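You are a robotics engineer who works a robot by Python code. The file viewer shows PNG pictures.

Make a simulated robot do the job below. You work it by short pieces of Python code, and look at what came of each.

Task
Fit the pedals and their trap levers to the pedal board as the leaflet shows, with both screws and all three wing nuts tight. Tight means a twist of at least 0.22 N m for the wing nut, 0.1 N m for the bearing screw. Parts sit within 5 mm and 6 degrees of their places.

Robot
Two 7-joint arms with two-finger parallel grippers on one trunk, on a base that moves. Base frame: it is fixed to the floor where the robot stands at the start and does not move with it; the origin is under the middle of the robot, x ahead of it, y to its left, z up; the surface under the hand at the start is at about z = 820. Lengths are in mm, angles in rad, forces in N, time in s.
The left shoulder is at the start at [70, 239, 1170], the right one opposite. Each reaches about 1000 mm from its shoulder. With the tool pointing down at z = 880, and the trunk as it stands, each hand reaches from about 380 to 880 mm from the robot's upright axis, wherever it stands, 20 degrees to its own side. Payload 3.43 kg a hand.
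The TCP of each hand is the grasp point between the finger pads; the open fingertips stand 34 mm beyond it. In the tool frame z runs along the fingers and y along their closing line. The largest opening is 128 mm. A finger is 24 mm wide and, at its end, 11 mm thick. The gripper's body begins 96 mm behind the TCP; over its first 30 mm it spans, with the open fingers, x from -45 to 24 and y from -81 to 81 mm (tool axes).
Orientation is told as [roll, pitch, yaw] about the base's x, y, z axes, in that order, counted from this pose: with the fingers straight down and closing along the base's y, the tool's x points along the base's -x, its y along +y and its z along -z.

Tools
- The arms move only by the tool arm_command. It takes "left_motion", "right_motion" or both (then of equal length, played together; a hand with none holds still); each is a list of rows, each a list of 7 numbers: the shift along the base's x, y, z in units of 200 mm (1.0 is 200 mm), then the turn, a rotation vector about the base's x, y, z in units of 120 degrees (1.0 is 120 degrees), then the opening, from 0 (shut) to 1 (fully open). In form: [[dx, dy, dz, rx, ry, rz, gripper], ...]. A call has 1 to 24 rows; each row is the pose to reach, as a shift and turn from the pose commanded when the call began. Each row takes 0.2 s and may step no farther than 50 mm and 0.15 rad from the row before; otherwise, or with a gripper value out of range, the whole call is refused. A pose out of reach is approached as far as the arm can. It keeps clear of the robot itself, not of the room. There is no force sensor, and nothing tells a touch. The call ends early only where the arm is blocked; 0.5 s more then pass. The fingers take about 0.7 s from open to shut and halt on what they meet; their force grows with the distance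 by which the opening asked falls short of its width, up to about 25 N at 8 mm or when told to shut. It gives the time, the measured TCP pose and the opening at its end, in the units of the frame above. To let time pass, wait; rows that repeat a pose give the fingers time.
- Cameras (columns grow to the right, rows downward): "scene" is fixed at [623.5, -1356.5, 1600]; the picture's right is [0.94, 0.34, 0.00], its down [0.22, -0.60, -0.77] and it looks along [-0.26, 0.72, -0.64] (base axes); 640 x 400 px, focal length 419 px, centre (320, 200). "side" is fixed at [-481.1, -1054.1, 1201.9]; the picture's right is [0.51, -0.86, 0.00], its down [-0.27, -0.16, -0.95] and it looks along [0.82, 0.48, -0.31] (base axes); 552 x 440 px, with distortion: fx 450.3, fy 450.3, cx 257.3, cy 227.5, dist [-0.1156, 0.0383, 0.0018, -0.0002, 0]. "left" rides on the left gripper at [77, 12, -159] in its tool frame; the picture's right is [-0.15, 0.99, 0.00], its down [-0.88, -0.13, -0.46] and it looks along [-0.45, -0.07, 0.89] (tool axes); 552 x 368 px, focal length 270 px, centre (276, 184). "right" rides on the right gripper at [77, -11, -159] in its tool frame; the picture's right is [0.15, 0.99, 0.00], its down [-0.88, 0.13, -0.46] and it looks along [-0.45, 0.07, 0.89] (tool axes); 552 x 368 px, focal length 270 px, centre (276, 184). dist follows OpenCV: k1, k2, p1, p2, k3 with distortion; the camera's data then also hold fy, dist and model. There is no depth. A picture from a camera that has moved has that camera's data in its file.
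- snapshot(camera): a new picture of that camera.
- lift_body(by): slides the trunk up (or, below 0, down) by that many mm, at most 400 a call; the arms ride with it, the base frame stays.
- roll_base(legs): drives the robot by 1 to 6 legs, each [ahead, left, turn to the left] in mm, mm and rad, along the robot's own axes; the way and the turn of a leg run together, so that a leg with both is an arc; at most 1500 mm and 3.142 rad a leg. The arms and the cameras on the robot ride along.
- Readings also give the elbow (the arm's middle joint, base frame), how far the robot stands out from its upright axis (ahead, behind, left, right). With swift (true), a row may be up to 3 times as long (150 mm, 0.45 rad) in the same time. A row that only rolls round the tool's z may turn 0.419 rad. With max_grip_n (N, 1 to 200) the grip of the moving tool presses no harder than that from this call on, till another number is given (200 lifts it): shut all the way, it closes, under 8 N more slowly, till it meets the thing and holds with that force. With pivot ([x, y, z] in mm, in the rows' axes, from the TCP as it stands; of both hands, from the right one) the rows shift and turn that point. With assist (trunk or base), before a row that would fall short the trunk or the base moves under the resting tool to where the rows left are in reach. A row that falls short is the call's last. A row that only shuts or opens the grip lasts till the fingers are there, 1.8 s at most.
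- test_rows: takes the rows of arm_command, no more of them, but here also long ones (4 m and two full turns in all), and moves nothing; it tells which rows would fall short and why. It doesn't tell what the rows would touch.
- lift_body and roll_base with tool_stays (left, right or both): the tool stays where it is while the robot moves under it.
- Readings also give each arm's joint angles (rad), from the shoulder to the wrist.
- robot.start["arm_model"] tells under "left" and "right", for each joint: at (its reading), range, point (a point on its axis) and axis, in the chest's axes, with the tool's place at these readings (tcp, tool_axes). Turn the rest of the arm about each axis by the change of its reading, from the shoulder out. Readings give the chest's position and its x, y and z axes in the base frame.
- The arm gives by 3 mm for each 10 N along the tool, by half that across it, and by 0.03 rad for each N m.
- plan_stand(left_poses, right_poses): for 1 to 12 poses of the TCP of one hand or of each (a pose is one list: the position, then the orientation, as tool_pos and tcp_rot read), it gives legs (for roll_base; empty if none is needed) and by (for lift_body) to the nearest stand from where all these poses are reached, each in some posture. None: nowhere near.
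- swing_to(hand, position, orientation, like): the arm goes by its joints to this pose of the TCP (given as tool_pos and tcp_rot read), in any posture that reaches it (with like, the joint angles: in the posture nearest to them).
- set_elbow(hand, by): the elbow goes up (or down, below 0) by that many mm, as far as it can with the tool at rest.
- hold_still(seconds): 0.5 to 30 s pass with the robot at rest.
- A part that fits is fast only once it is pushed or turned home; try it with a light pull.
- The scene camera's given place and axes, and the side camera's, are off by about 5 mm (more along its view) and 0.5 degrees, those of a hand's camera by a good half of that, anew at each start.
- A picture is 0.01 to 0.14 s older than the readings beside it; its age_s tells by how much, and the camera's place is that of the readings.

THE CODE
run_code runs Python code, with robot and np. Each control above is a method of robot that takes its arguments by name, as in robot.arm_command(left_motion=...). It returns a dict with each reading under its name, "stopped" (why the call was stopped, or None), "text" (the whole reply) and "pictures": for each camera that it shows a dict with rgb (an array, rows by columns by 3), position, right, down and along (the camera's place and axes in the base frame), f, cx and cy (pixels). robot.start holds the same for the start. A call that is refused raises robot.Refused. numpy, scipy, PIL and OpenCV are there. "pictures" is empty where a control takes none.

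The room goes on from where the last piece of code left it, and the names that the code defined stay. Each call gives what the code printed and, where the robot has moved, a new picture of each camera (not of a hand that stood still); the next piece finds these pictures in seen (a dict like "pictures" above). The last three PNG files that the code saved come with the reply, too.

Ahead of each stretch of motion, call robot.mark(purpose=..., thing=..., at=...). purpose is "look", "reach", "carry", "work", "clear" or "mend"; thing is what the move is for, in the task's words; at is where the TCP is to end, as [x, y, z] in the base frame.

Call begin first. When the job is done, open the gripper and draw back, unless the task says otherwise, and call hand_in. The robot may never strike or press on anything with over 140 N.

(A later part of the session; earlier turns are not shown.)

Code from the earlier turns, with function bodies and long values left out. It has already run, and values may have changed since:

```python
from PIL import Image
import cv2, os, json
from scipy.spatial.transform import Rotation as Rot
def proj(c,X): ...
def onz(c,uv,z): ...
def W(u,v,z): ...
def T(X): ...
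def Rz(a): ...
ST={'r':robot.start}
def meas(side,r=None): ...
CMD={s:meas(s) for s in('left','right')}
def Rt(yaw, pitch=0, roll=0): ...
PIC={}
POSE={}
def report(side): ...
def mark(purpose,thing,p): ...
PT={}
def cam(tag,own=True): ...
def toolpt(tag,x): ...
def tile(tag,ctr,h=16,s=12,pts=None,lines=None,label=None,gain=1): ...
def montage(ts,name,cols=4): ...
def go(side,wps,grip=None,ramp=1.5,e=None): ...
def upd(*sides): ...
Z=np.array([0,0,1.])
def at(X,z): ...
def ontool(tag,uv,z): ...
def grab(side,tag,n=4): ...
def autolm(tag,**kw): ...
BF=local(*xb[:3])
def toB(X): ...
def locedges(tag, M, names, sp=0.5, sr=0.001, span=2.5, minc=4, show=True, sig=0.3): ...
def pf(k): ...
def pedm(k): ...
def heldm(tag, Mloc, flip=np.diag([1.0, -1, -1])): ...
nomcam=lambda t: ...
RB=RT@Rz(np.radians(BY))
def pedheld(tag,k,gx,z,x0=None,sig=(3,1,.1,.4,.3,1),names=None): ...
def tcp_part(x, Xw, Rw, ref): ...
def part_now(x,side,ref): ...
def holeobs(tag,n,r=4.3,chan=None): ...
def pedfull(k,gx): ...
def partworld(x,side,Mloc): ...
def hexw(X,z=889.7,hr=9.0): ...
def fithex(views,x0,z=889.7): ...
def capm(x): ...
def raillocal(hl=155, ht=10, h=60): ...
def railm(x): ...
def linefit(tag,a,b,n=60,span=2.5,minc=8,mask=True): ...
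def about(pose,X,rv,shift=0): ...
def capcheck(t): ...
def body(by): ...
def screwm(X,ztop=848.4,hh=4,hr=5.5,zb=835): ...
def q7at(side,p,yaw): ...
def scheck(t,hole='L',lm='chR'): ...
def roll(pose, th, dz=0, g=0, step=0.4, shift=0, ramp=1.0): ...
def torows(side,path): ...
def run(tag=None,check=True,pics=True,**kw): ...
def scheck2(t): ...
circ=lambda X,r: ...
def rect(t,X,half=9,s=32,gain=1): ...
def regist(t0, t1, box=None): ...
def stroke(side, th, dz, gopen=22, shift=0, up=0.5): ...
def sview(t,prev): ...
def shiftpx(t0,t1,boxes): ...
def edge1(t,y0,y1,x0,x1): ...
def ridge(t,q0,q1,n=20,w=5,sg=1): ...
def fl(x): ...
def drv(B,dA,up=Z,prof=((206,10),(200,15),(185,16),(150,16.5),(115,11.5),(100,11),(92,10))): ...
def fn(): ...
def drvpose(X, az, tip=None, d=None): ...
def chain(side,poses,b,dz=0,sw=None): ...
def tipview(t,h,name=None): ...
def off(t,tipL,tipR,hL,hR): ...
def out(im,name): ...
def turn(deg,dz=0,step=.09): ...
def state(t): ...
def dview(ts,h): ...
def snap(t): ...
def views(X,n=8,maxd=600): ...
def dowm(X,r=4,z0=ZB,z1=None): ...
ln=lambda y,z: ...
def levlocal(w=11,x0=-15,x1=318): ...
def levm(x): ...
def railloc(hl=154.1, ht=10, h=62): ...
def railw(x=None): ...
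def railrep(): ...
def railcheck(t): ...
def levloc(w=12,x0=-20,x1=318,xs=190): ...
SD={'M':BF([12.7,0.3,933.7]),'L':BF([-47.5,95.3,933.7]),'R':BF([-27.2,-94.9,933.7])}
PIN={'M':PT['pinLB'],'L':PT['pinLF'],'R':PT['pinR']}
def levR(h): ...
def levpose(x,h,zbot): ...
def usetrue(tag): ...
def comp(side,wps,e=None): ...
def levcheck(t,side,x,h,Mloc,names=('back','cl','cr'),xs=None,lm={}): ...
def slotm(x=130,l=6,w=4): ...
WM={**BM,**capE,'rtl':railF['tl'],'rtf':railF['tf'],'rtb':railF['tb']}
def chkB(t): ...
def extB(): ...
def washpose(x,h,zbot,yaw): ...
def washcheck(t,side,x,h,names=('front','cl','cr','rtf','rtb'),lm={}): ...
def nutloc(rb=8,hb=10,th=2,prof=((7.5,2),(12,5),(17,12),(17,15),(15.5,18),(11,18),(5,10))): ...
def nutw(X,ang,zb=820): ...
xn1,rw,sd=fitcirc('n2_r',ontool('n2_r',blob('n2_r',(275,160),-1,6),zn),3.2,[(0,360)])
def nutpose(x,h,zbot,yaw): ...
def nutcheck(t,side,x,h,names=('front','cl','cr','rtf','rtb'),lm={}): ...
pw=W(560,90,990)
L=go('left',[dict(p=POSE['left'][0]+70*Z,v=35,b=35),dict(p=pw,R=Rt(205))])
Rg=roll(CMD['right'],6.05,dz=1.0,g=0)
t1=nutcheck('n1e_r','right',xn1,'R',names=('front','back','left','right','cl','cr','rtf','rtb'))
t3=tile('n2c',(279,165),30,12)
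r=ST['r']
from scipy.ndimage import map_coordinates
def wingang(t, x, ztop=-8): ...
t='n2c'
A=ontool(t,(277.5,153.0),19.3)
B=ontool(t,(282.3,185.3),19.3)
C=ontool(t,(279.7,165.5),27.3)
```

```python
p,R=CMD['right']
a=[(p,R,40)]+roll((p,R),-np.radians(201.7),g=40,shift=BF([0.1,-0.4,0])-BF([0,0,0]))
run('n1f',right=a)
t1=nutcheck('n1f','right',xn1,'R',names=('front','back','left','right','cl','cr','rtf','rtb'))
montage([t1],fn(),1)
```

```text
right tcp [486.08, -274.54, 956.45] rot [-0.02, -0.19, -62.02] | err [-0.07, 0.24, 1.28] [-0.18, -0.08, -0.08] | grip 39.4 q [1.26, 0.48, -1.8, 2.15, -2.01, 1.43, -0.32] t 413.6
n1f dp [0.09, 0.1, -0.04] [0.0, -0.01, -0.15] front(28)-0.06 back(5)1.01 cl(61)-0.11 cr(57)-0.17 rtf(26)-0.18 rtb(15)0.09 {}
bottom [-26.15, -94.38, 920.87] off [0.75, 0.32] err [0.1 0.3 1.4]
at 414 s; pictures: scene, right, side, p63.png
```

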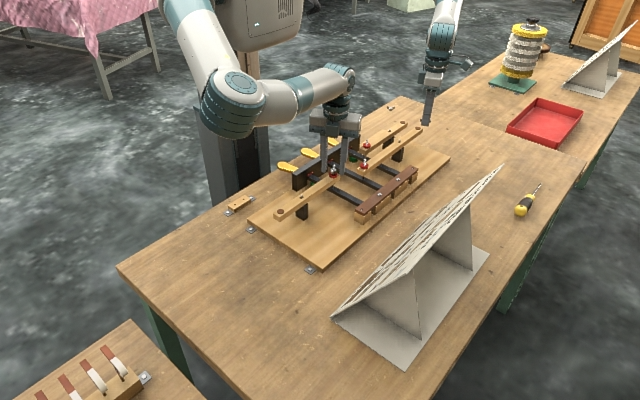

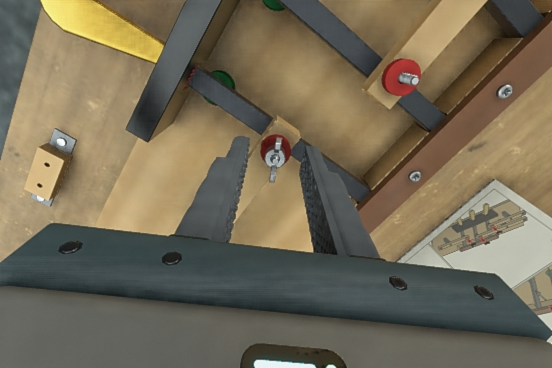

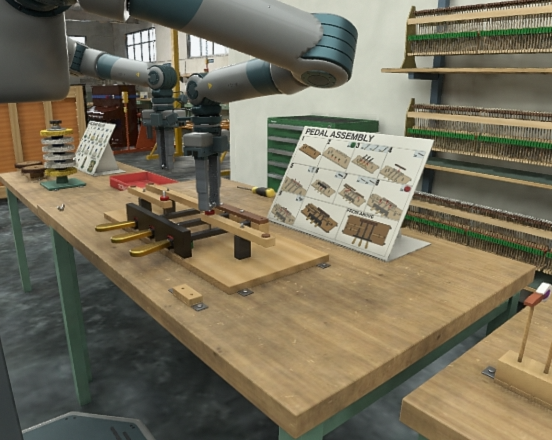

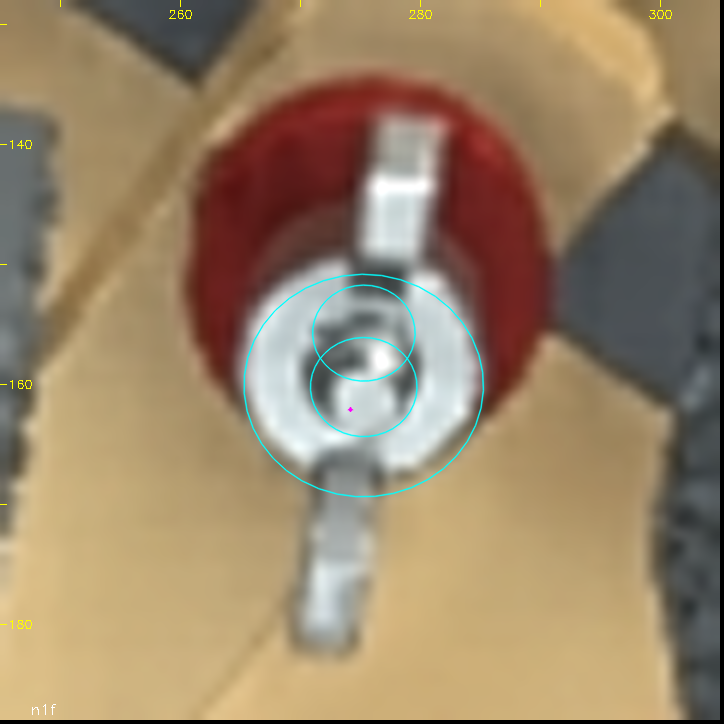

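```python
t='n1f'; c=cam(t)
ts=[]
for zt in (916.3,914.3):
    wc=at(SD['M'],zt)
    ts.append(tile(t,proj(c,[wc])[0],26,13,lines=[proj(c,np.array(circ(wc,12))),proj(c,np.array(circ(at(wc,908.3),12))),proj(c,np.array(circ(wc,3))),proj(c,np.array(circ(SD['M'],3)))],gain=1.2,label=str(zt)))
ts.append(tile(t,proj(c,[wc])[0],26,13,gain=1.2))
montage(ts,fn(),3)
```

```text
at 414 s; pictures: p64.png
```

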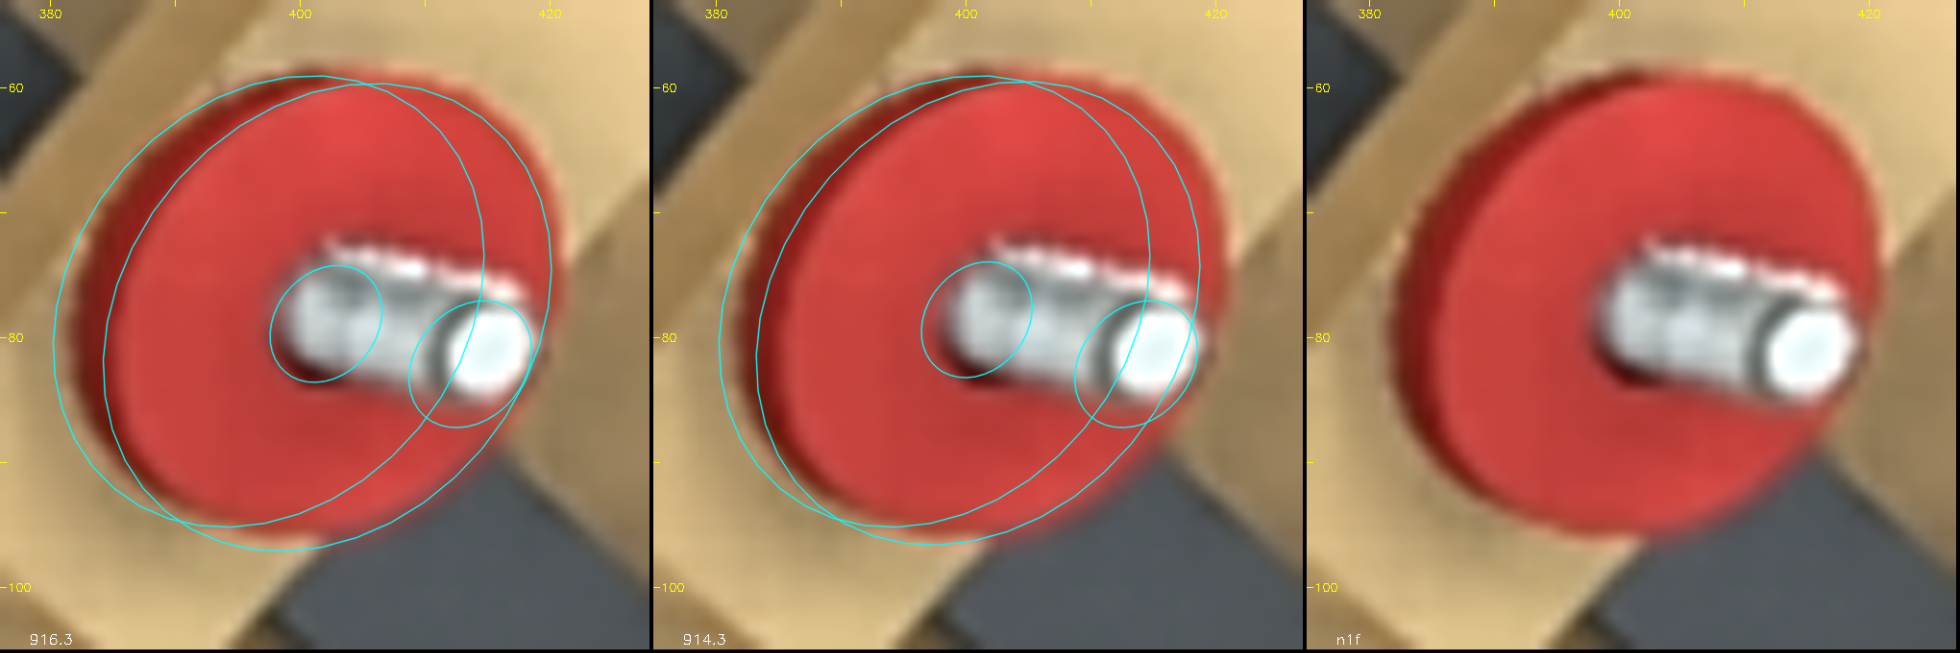

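```python
def nutview(t,side,x,h):
    grab(side,t,8); c0=cam(t,False); ring=lambda z,r:proj(c0,toolpt(t,np.array(circ(x+[0,0,z],r))))
    return tile(t,ring(0,1).mean(0),30,12,gain=1.0)
def wingscan(t,zt,x0=(0,0),show=True):
    # correlate a bright bar across the wing tops, in the tool plane z=zt-8
    c0=cam(t,False); g=PIC[t]['pic']['rgb'].astype('f').min(2); best=[]
    rr=np.r_[np.linspace(10.8,14.2,6),-np.linspace(10.8,14.2,6)]
    for a in np.arange(-90,90,1.):
        d=np.array([np.cos(np.radians(a)),np.sin(np.radians(a)),0]); n=np.array([-d[1],d[0],0])
        def s(o):
            q=proj(c0,toolpt(t,np.array([x0[0],x0[1],zt-8])+rr[:,None]*d+o*n))-.5
            return map_coordinates(g,[q[:,1],q[:,0]],order=1).mean()
        best.append((s(-1)+s(0)+s(1))/3-(s(-3)+s(3))/2)
    best=np.array(best); k=best.argmax(); return k-90,round(float(best[k]),1)
print(wingscan('n1e_r',26.7,(0.8,0)),wingscan('n1d',26.7),wingscan('n1f',28))
p,R=CMD['right']; p=p-0.3*Z+BF([-0.4,0,0])-BF([0,0,0])
a=[(p,R,0)]+roll((p,R),np.pi,dz=0.8,g=0)
run('n1g',right=a)
montage([nutview('n1g','right',xn1,'R')],fn(),1); print(wingscan('n1g',27))
```

```text
(np.int64(-21), 124.1) (np.int64(0), 127.6) (np.int64(0), 81.1)
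right tcp [485.82, -276.77, 955.8] rot [-0.01, 0.16, 118.04] | err [0.08, -1.99, 1.73] [-0.14, -0.08, -0.02] | grip 13.5 q [0.87, 0.48, -1.32, 2.14, -2.16, 1.8, 2.6] t 417.4
(np.int64(-21), 123.1)
at 417 s; pictures: scene, right, side, p65.png
```

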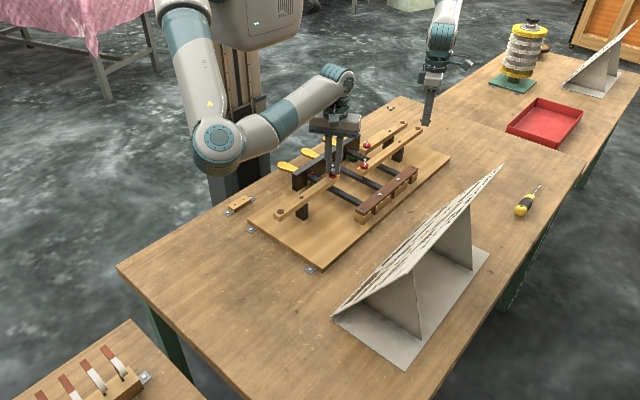

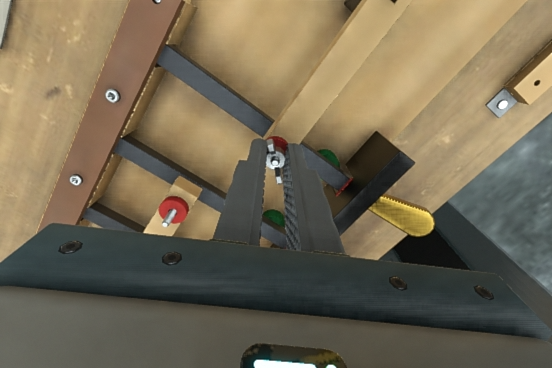

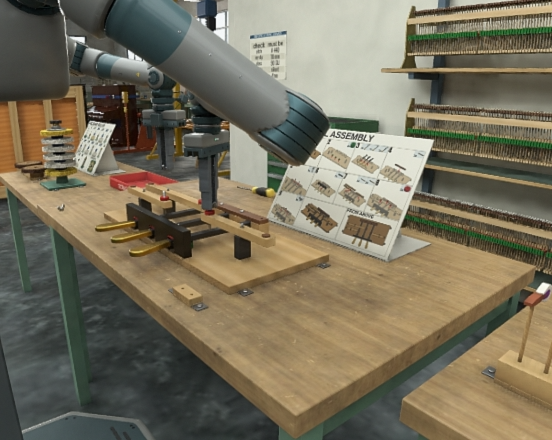

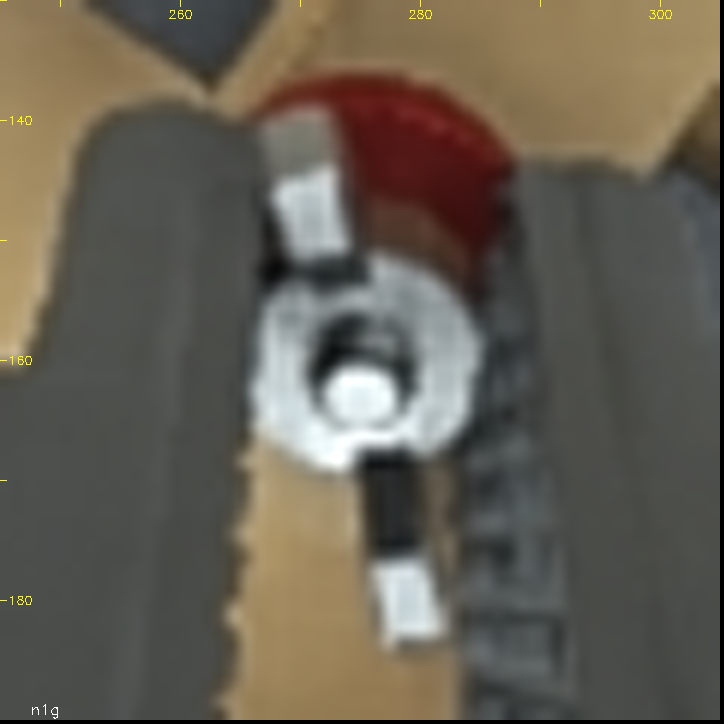

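```python
def turn(side,th,dz,pre=0,up=0.4,shift=0,back=None):
    pc,Rc=CMD[side]; a=[]
    if pre: a+=roll((pc,Rc),pre,g=0); pc,Rc=a[-1][:2]
    a+=[(pc,Rc,40)]
    a+=roll((pc,Rc),-(back or th),g=40,shift=shift+up*Z); a+=[(a[-1][0],a[-1][1],0)]
    a+=roll(a[-1][:2],th,dz=dz,g=0)
    return a
def runseq(tag,side,a,**kw):
    # reach-test the turning parts, then play
    return run(tag,**{side:a},**kw)
a=turn('right',np.radians(358),1.0,pre=np.radians(20),up=0.3)
rw=torows('right',a); 
print(len(a))
def testlong(side,a,k=3):
    idx=list(range(len(a)-1,-1,-k))[::-1]; rw=torows(side,a)
    return robot.test_rows(**{side+'_motion':[rw[i] for i in idx]})['text']
try: print(testlong('right',a[:22]))
except Exception as e: print(e)
```

```text
38
every row is in reach
at 417 s; pictures: scene, side
```

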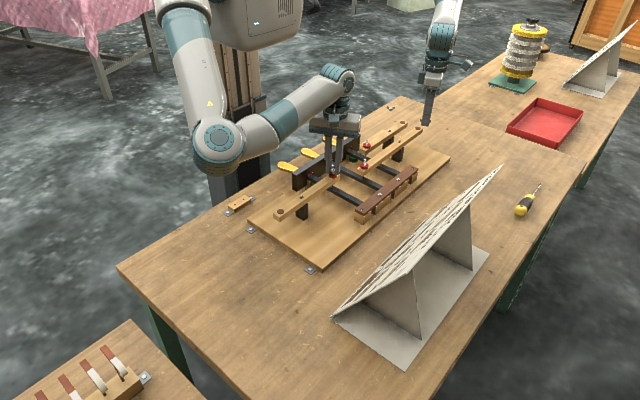

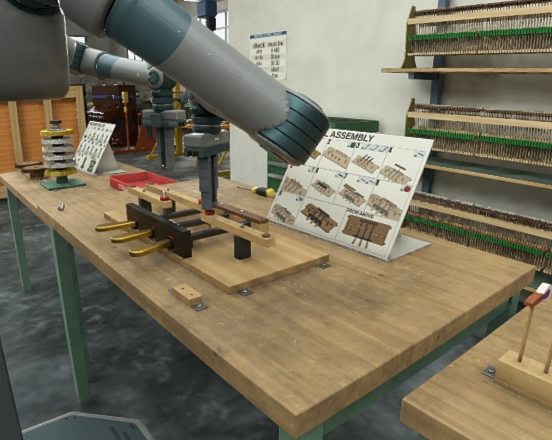

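```python
def fullturn(tag,side,th,dz,pre=0,up=0.3,shift=0,back=None,x=None,other=None,**kw):
    pc,Rc=CMD[side]; a=[]
    if pre: a+=roll((pc,Rc),pre,g=0); pc,Rc=a[-1][:2]
    a+=[(pc,Rc,40)]
    a+=roll((pc,Rc),-(back or th),g=40,shift=shift+up*Z); a+=[(a[-1][0],a[-1][1],0)]
    r=run(tag,pics=False,**{side:a},**kw); print('regrip',round(r[side+'_grip_width'],1),np.round(r[side+'_joint angles'],2).tolist())
    if r[side+'_grip_width']>20: raise RuntimeError('wings across')
    b=roll(CMD[side],th,dz=dz,g=0)
    run(tag,**{side:b})
fullturn('n1i','right',2*np.pi,1.0,pre=np.radians(18))
montage([nutview('n1i','right',xn1,'R')],fn(),1); print(wingscan('n1i',27))
```

```text
regrip 13.4 [1.62, 0.32, -2.24, 2.15, -1.92, 1.0, -2.97]
right tcp [485.44, -275.68, 954.77] rot [-0.08, 0.15, 100.11] | err [-0.31, -0.89, 1.41] [-0.13, -0.1, 0.05] | grip 13.4 q [0.81, 0.46, -1.26, 2.14, -2.19, 1.85, 2.88] t 427.8
(np.int64(-21), 108.9)
at 428 s; pictures: scene, right, side, p66.png
```

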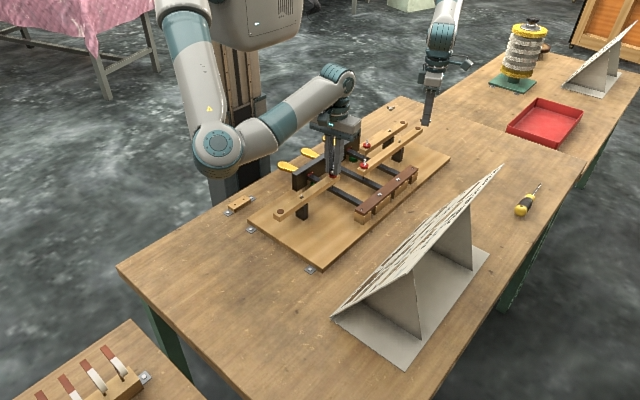

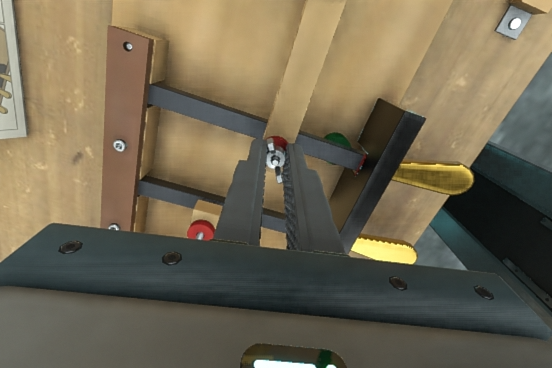

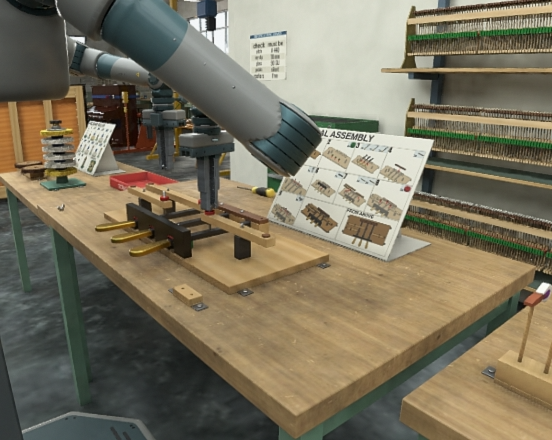

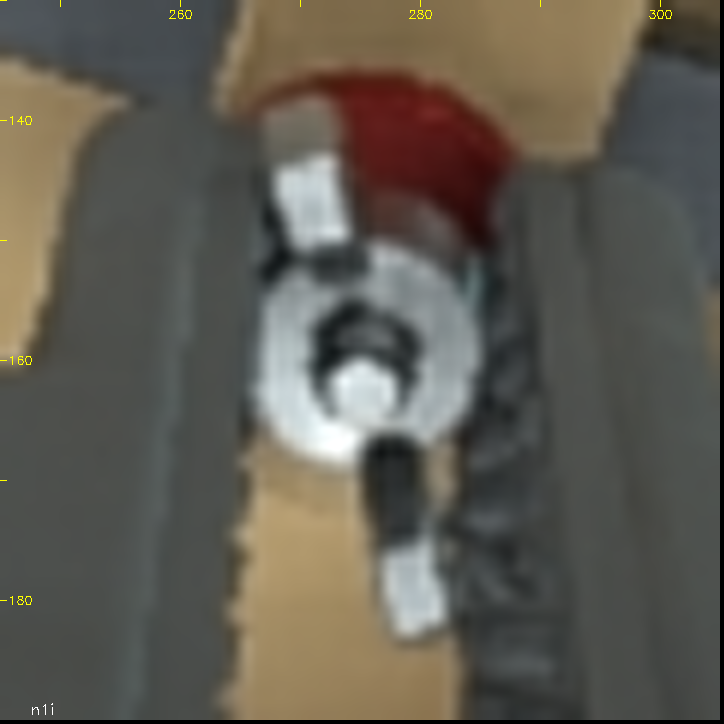

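```python
fullturn('n1j','right',2*np.pi,1.0,up=0.2)
montage([nutview('n1j','right',xn1,'R')],fn(),1); print(wingscan('n1j',27))
```

```text
regrip 13.5 [1.64, 0.31, -2.25, 2.15, -1.92, 0.99, -2.96]
right tcp [485.03, -276.07, 954.41] rot [-0.05, -0.21, 100.18] | err [-0.71, -1.29, 1.84] [0.22, -0.02, 0.12] | grip 13.4 q [0.84, 0.47, -1.29, 2.15, -2.17, 1.83, 2.9] t 437.8
(np.int64(-21), 112.9)
at 438 s; pictures: scene, side, p67.png
```

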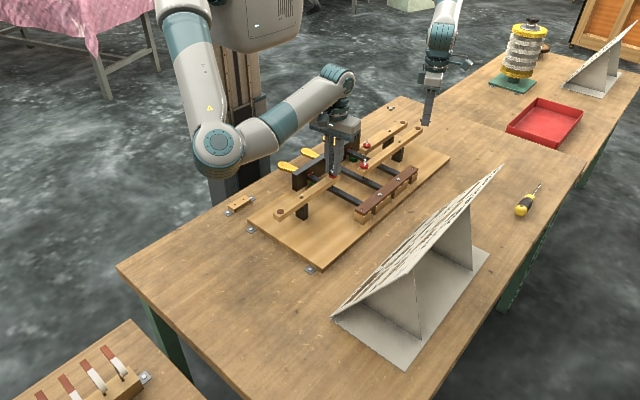

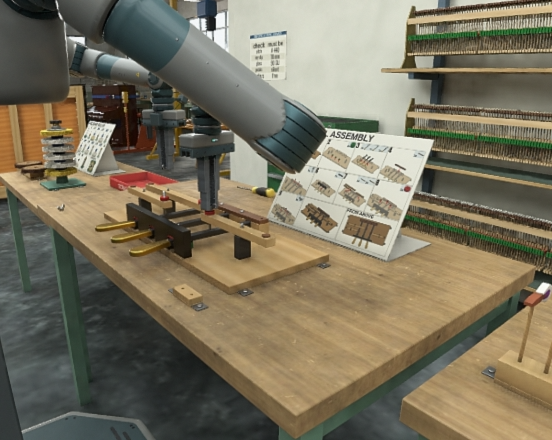

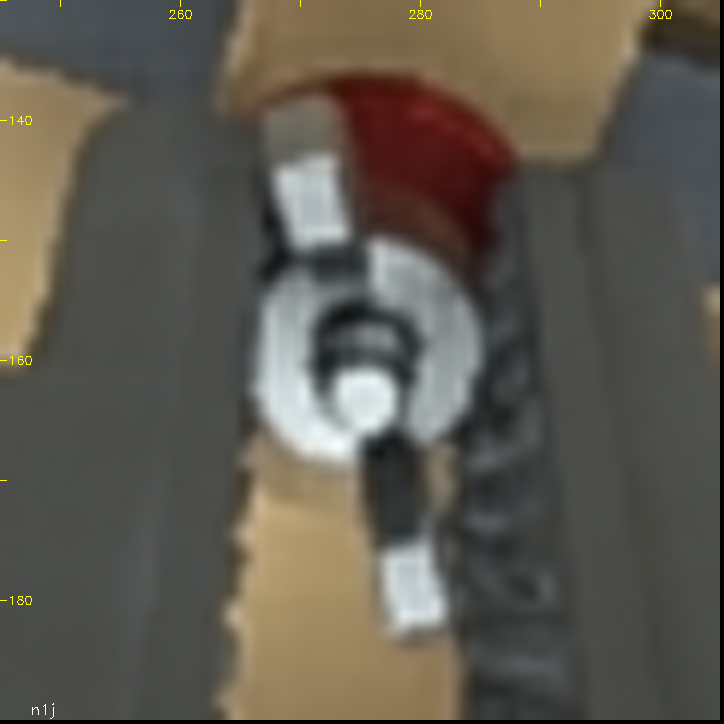

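```python
def lagz(side):
    p,R=meas(side); return np.degrees(Rot.from_matrix(R@CMD[side][1].T).as_rotvec()[2])
def creep(tag,side,tot,step,lim,dzper=1.0,gmax=15.0):
    done=0
    while done<tot-1e-6:
        s=min(step,tot-done); r=run(tag,pics=False,**{side:roll(CMD[side],np.radians(s),dz=dzper*s/360,g=0)}); done+=s
        l=lagz(side); g=r[side+'_grip_width']; print(done,'lag',round(l,2),'grip',round(g,1),'q7',round(r[side+'_joint angles'][6],2))
        if l>lim or g>gmax: break
    grab(side,tag,8); report(side)
def regrip(side,back,up=0.2,shift=0,**kw):
    pc,Rc=CMD[side]; a=[(pc,Rc,40)]+roll((pc,Rc),-np.radians(back),g=40,shift=shift+up*Z); a+=[(a[-1][0],a[-1][1],0)]
    r=run('x',pics=False,**{side:a},**kw); print('regrip',round(r[side+'_grip_width'],1),round(lagz(side),2),np.round(r[side+'_joint angles'],2).tolist())
    if r[side+'_grip_width']>20: raise RuntimeError('wings across')
regrip('right',360,up=0.4)
creep('n1k','right',360,120,0.4)
montage([nutview('n1k','right',xn1,'R')],fn(),1); print(wingscan('n1k',27))
```

```text
regrip 13.4 0.09 [1.64, 0.31, -2.25, 2.15, -1.91, 1.0, -2.97]
120 lag -0.0 grip 13.4 q7 -0.99
240 lag -0.26 grip 13.4 q7 0.97
360 lag -0.08 grip 13.4 q7 2.9
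right tcp [485.36, -276.07, 953.03] rot [0.03, -0.06, 99.98] | err [-0.39, -1.29, 1.06] [0.06, 0.04, -0.08] | grip 13.4 q [0.84, 0.47, -1.29, 2.14, -2.17, 1.83, 2.9] t 449.9
(np.int64(-21), 119.1)
at 450 s; pictures: scene, side, p68.png
```

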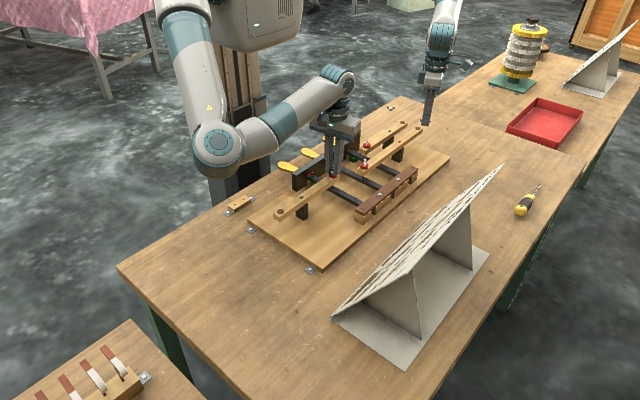

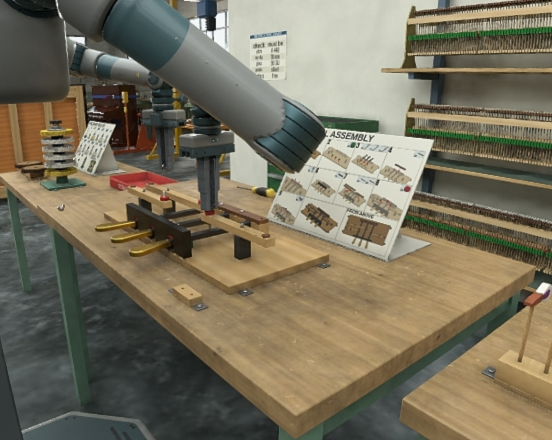

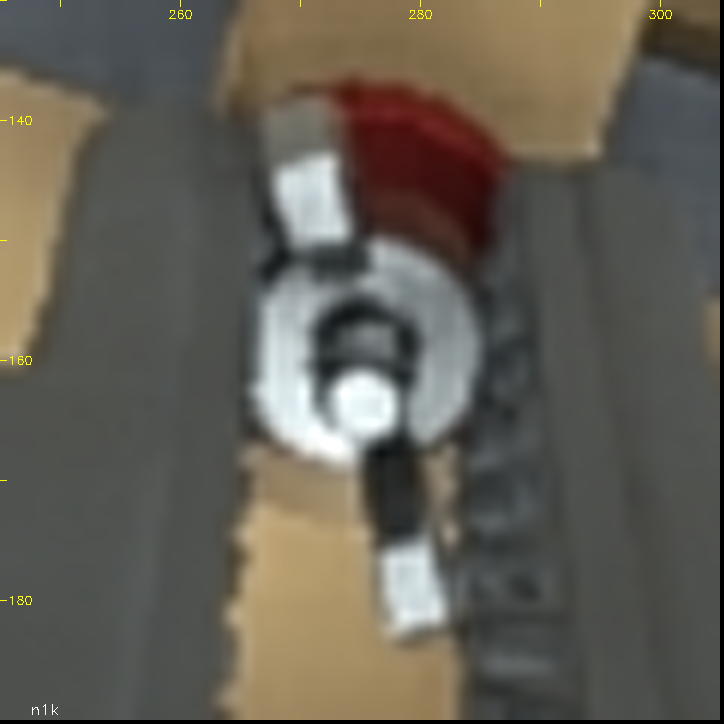

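```python
regrip('right',360,up=0.4)
creep('n1l','right',360,90,0.4)
montage([nutview('n1l','right',xn1,'R')],fn(),1); print(wingscan('n1l',27))
```

```text
regrip 13.4 0.03 [1.64, 0.31, -2.26, 2.15, -1.92, 0.99, -2.96]
90 lag 0.08 grip 13.4 q7 -1.49
180 lag 0.01 grip 13.5 q7 -0.01
270 lag 0.27 grip 13.7 q7 1.46
360 lag 0.66 grip 27.4 q7 2.89
right tcp [480.24, -268.93, 953.19] rot [0.07, -1.06, 100.69] | err [-5.5, 5.86, 1.82] [1.02, 0.26, 0.63] | grip 27.4 q [0.83, 0.47, -1.28, 2.15, -2.17, 1.82, 2.89] t 463.0
(np.int64(-37), 58.1)
at 472 s; pictures: scene, right, side, p69.png
```

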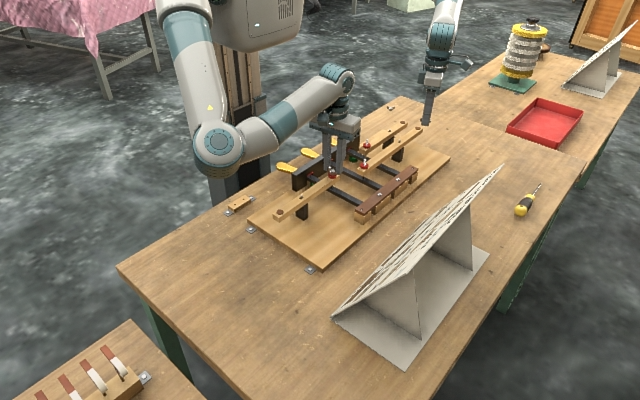

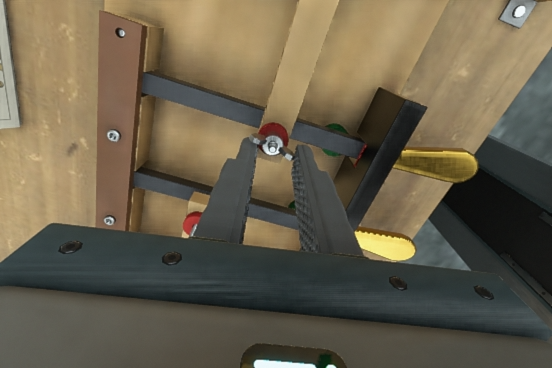

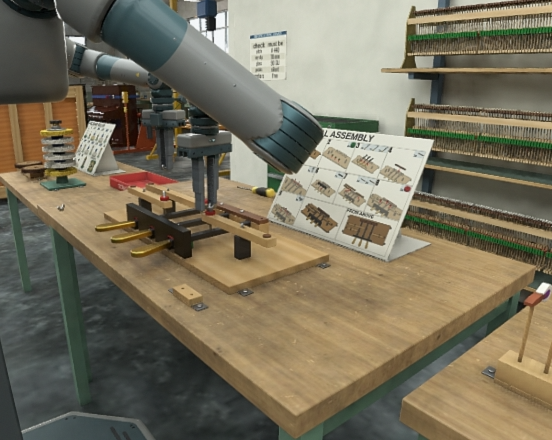

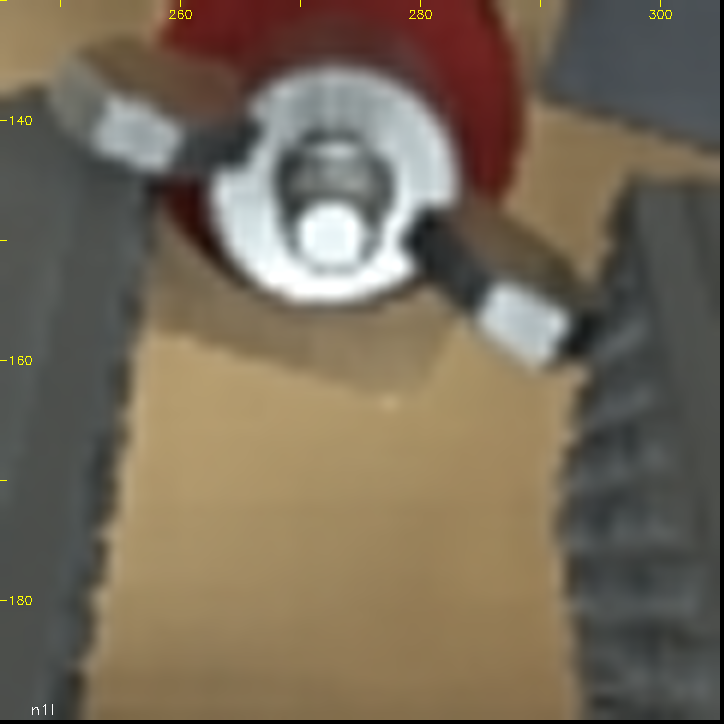

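```python
pc,Rc=CMD['right']; pm,Rm=meas('right')
d=pm-pc; d[2]=0
mark('clear','wing nut',pm)
a=[(pc+d*0.6,Rc@Rz(-0.01),0),(pc+d*0.9,Rc@Rz(-0.02),44),(pc+d*0.9,Rc@Rz(-0.02),44)]
run('n1m',right=a,check=False)
t='n1m'; grab('right',t,8); autolm(t); locedges(t,WM,['front','back','cl','cr','rtf','rtb'],minc=3); c=cam(t)
wc=at(SD['R'],916.3)
t1=tile(t,proj(c,[wc])[0],30,12,lines=[proj(c,np.array(circ(wc,12))),proj(c,np.array(circ(SD['R'],3))),proj(c,np.array(circ(at(wc,925),7.25)))])
montage([t1],fn(),1)
```

```text
right tcp [479.94, -270.07, 953.06] rot [-0.09, -0.05, 100.91] | err [-0.81, -1.07, 1.69] [0.07, -0.08, -0.3] | grip 44.1 q [0.83, 0.46, -1.29, 2.15, -2.18, 1.83, 2.9] t 473.7
n1m dp [-0.03, -0.2, 0.4] [0.01, -0.02, -0.05] front(15)-0.14 cl(58)-0.04 cr(59)-0.03 rtf(24)-0.47 rtb(20)0.86 {}
at 474 s; pictures: scene, right, side, p70.png
```

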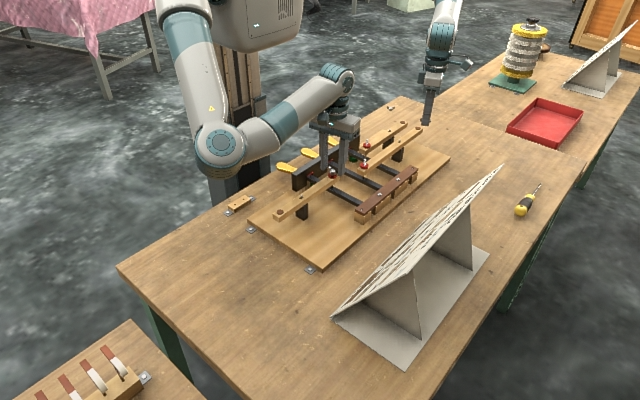

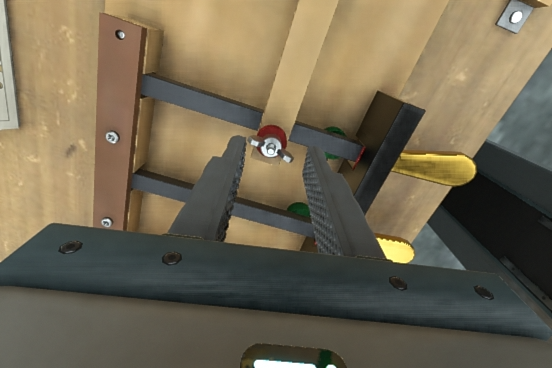

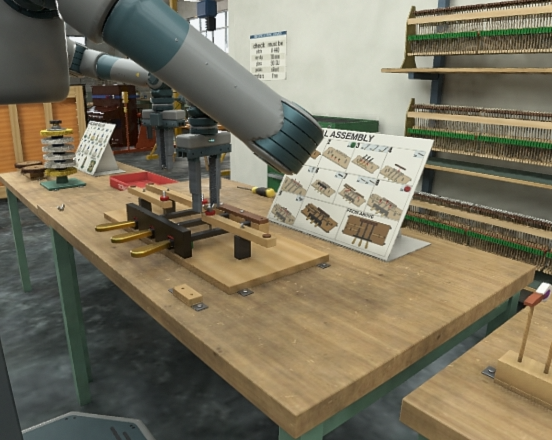

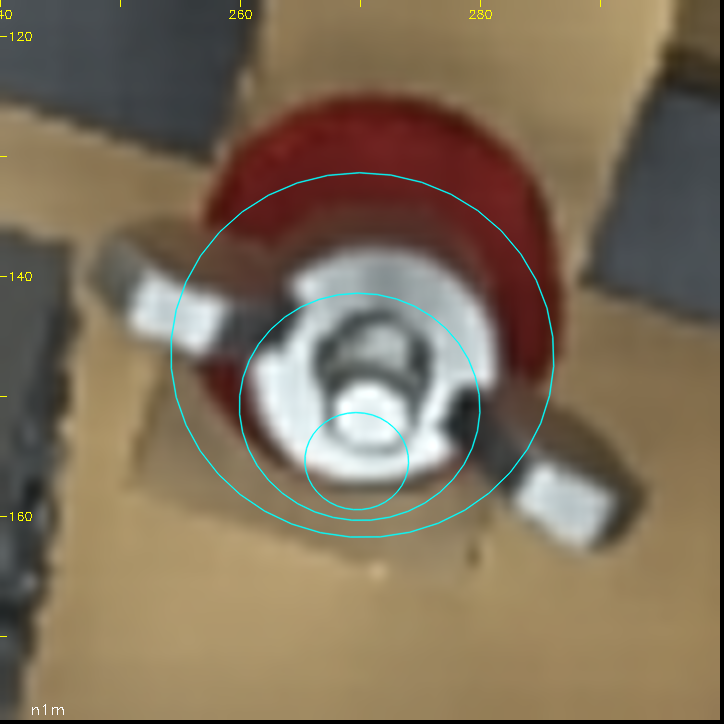

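```python
for t in ('n1k',):
    autolm(t); locedges(t,WM,['front','back','cl','cr','rtf','rtb'],minc=3)
print([k for k in PT], [k for k in WM])
print({k:np.round(toB(v),1).tolist() for k,v in PIN.items()})
```

```text
n1k dp [-0.38, -0.22, 0.18] [-0.01, -0.07, 0.03] front(19)-0.06 back(4)-0.07 cl(55)0.03 cr(56)0.05 rtf(34)-0.48 rtb(29)0.82 {}
['cap0', 'cap1', 'cap2', 'cap3', 'G3', 'bBL', 'cBL', 'cFL', 'shL', 'shR', 'N2', 'pinLF', 'pinLB', 'cFR', 'cBR', 'bFR', 'bBR', 'R2', 'N1', 'Bs', 'Bp', 'pinR', 'pegR', 'pegM', 'dowR', 'As', 'Ap', 'Cr', 'Cs', 'G1', 'R1', 'hb1', 'hb2', 'Cp', 'tFR', 'G2', 'Br', 'Ar', 'G1b', 'cpL', 'pegL', 'sc1', 'sc2', 'GL', 'cpR', 'sdh', 'sdt', 'GM', 'GR', 'cpRt', 'chL', 'chR', 'R3', 'sL', 'sR', 'N3', 'stL', 'stR'] ['front', 'back', 'right', 'left', 'cl', 'cr', 'rtl', 'rtf', 'rtb', 'rtr']
{'M': [12.4, 190.2, 914.6], 'L': [-47.5, 225.0, 914.6], 'R': [-26.5, -224.6, 914.7]}
at 474 s; pictures: none, as the robot has not moved
```

```python
def plan_view(t,z,x0,x1,y0,y1,s=6):
    xs=np.arange(x0,x1,1/s); ys=np.arange(y1,y0,-1/s); U,V=np.meshgrid(xs,ys)
    o=BF([0,0,0]); P=at(o,z)+U.ravel()[:,None]*RB[:,0]+V.ravel()[:,None]*RB[:,1]
    q=proj(cam(t),P).astype('f')-.5
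    im=cv2.remap(PIC[t]['pic']['rgb'],q[:,0].reshape(U.shape),q[:,1].reshape(U.shape),cv2.INTER_CUBIC)
    im=np.clip(im*1.3,0,255).astype('uint8')
    for y in range(int(np.ceil(y0/10))*10,int(y1),10):
        yy=int((y1-y)*s); 
        for xx in range(0,im.shape[1],40): cv2.line(im,(xx,yy),(xx+6,yy),(0,255,255),1)
        cv2.putText(im,str(y),(8,yy-2),0,.4,(255,255,0),1)
    for x in range(int(np.ceil(x0/20))*20,int(x1),20): cv2.putText(im,'|'+str(x),(int((x-x0)*s)-2,12),0,.4,(255,255,0),1)
    cv2.putText(im,t,(50,im.shape[0]-6),0,.6,(255,255,255),1)
    return im
ims=[plan_view(t,875,-240,140,-145,-45,5) for t in ('n1k','n1m')]
Image.fromarray(np.vstack(ims)).save(fn())
```

```text
at 474 s; pictures: p71.png
```

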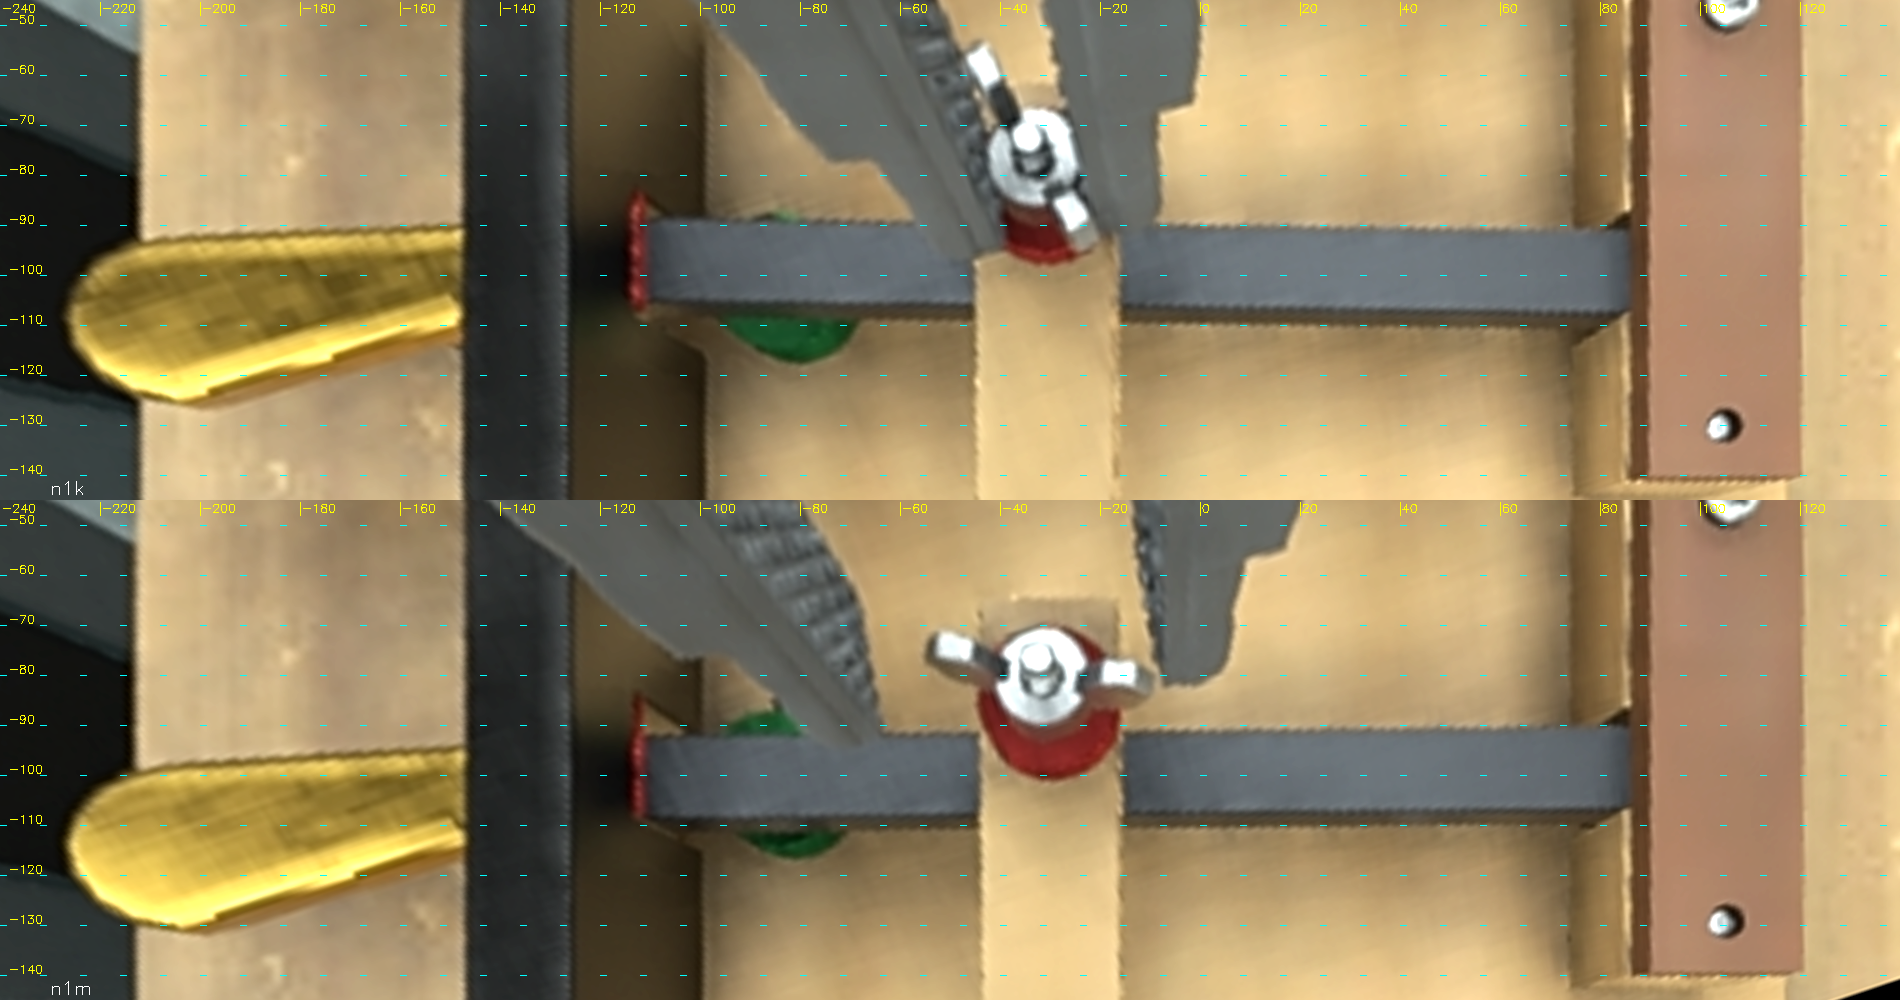

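```python
t='n1m'; c0=cam(t,False)
C=np.array(onz(c0,(271.2,147.3),925.0)).ravel(); S=np.array(onz(c0,(270.6,151.4),933.7)).ravel()
A=np.array(onz(c0,(254.5,143.2),933)).ravel(); B=np.array(onz(c0,(287.0,158.8),933)).ravel()
print(toB(C),toB(S),T(C),T(S)); dd=T(B)-T(A); wa=np.degrees(np.arctan2(dd[1],dd[0])); print(wa,np.linalg.norm(dd))
upd('right')
pc,Rc=CMD['right']; yawc=100.9+0.3
yaw=(wa%180)-14   # wings lag the hand by 14 deg
print('yaw',yaw)
tgt=at(C,952.3)+(W(0.5,0.6,0)-W(0,0,0))
a=roll((pc,Rc),-np.radians(yaw-yawc),g=44,shift=at(tgt,pc[2]+0.6)-pc); a+=[(a[-1][0],a[-1][1],0)]
mark('mend','wing nut',a[-1][0])
run('n1n',right=a,max_grip_n=200)
montage([nutview('n1n','right',xn1,'R')],fn(),1); print(wingscan('n1n',27))
```

```text
[-26.8 -97.5 925. ] [-26.5 -97.6 933.7] [ 485.8 -277.9  925. ] [ 486.1 -277.9  933.7]
172.39023275223025 25.188617461031054
yaw 158.39023275223025
Traceback (most recent call last):
  File "code207", line 12, in <module>
    run('n1n',right=a,max_grip_n=200)
    ~~~^^^^^^^^^^^^^^^^^^^^^^^^^^^^^^
  File "code90", line 18, in run
    r=robot.arm_command(**{s+'_motion':torows(s,mo[s][a:a+sz]) for s in mo},**kw); ST['r']=r
Refused: row 2 steps farther than a row can; nothing moved
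at 474 s; pictures: scene, side
```

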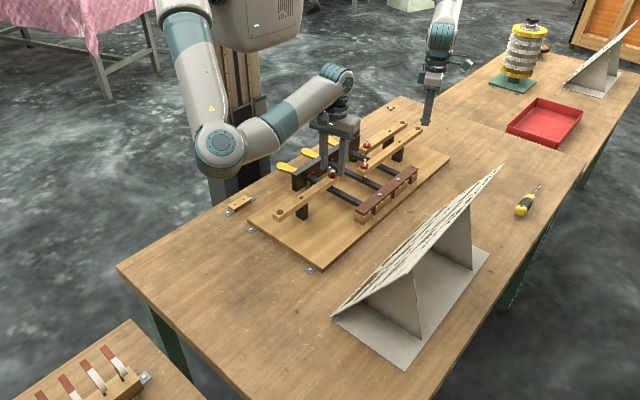

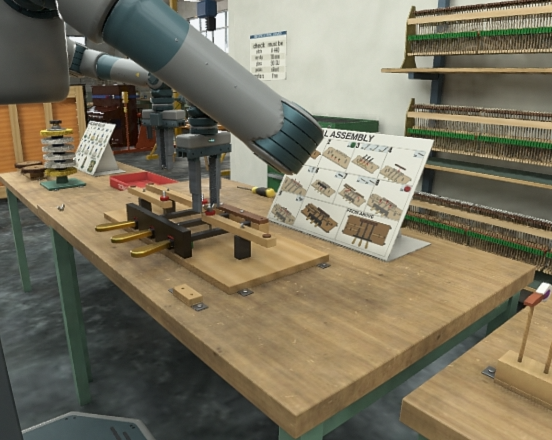

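```python
a=roll((pc,Rc),-np.radians(yaw-yawc),g=44,shift=at(tgt,pc[2]+0.6)-pc,step=0.14); a+=[(a[-1][0],a[-1][1],0)]
run('n1n',right=a,max_grip_n=200)
montage([nutview('n1n','right',xn1,'R')],fn(),1); print(wingscan('n1n',27))
```

```text
right tcp [485.39, -276.74, 953.14] rot [-0.16, -0.13, 158.25] | err [-0.92, 0.54, 1.17] [0.2, 0.06, -0.15] | grip 13.5 q [1.0, 0.5, -1.48, 2.15, -2.1, 1.68, 1.97] t 476.3
(np.int64(-13), 83.8)
at 476 s; pictures: scene, right, side, p72.png
```

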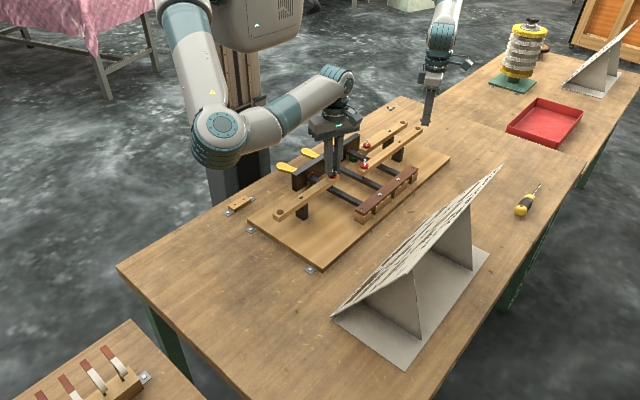

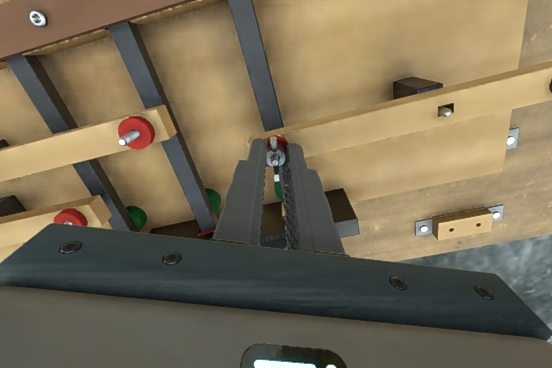

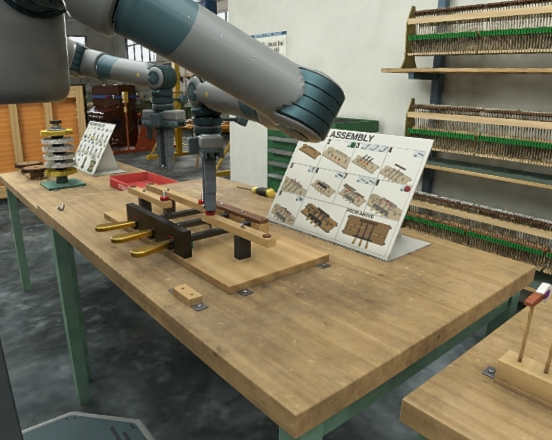

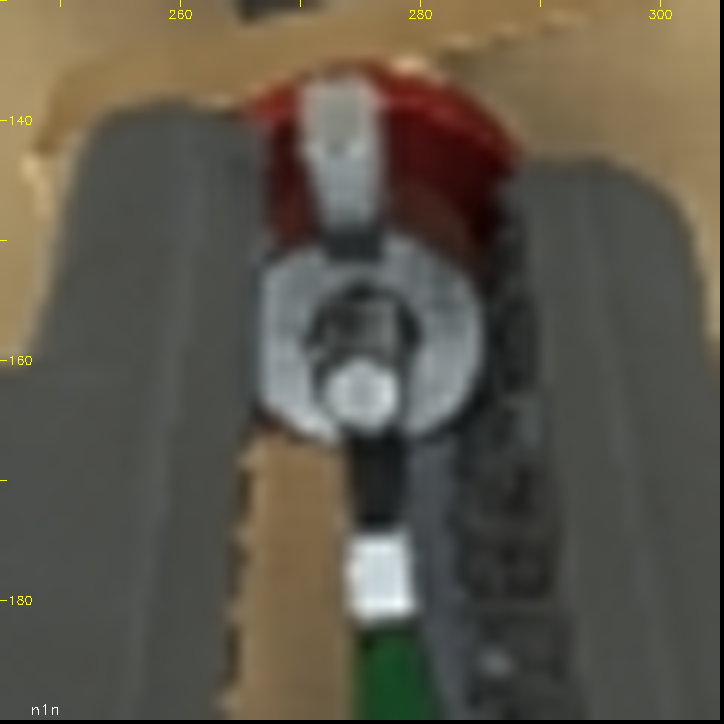

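```python
def tighten(tag,side,first,step,lim,nmax=8,shift=0,gmax=16.0):
    done=0
    for k in range(nmax):
        s=first if k==0 else step
        p,R=CMD[side]; n=int(np.ceil(s/6.)); sh=np.zeros(3)+(shift if k==0 else 0)
        r=run(tag,pics=False,check=False,**{side:[(p+sh*(i+1)/n,R@Rz(np.radians(s)*(i+1)/n),0) for i in range(n)]}); done+=s
        l=lagz(side); g=r[side+'_grip_width']; e=T(meas(side)[0])-T(CMD[side][0]); print(done,'lag',round(l,2),'grip',round(g,1),'err',np.round(e,1).tolist())
        if l>lim or g>gmax or np.hypot(e[0],e[1])>3: break
    grab(side,tag,4); report(side)
mark('work','wing nut',CMD['right'][0])
tighten('n1o','right',10,4,0.62,nmax=6,shift=W(0.3,1.8,0)-W(0,0,0))
montage([tile('n1o',(275,160),30,12)],fn(),1); print(wingscan('n1o',27.5,(1.3,0)))
```

```text
10 lag 0.51 grip 13.5 err [-2.5, -1.5, 1.1]
14 lag 1.53 grip 14.1 err [-2.4, -1.3, 1.1]
right tcp [485.36, -277.27, 953.06] rot [-0.11, -0.18, 145.84] | err [-1.25, -1.79, 1.09] [0.19, 0.09, 1.44] | grip 14.1 q [0.96, 0.5, -1.43, 2.15, -2.11, 1.71, 2.17] t 478.4
(np.int64(-23), 87.8)
at 478 s; pictures: scene, right, side, p73.png
```

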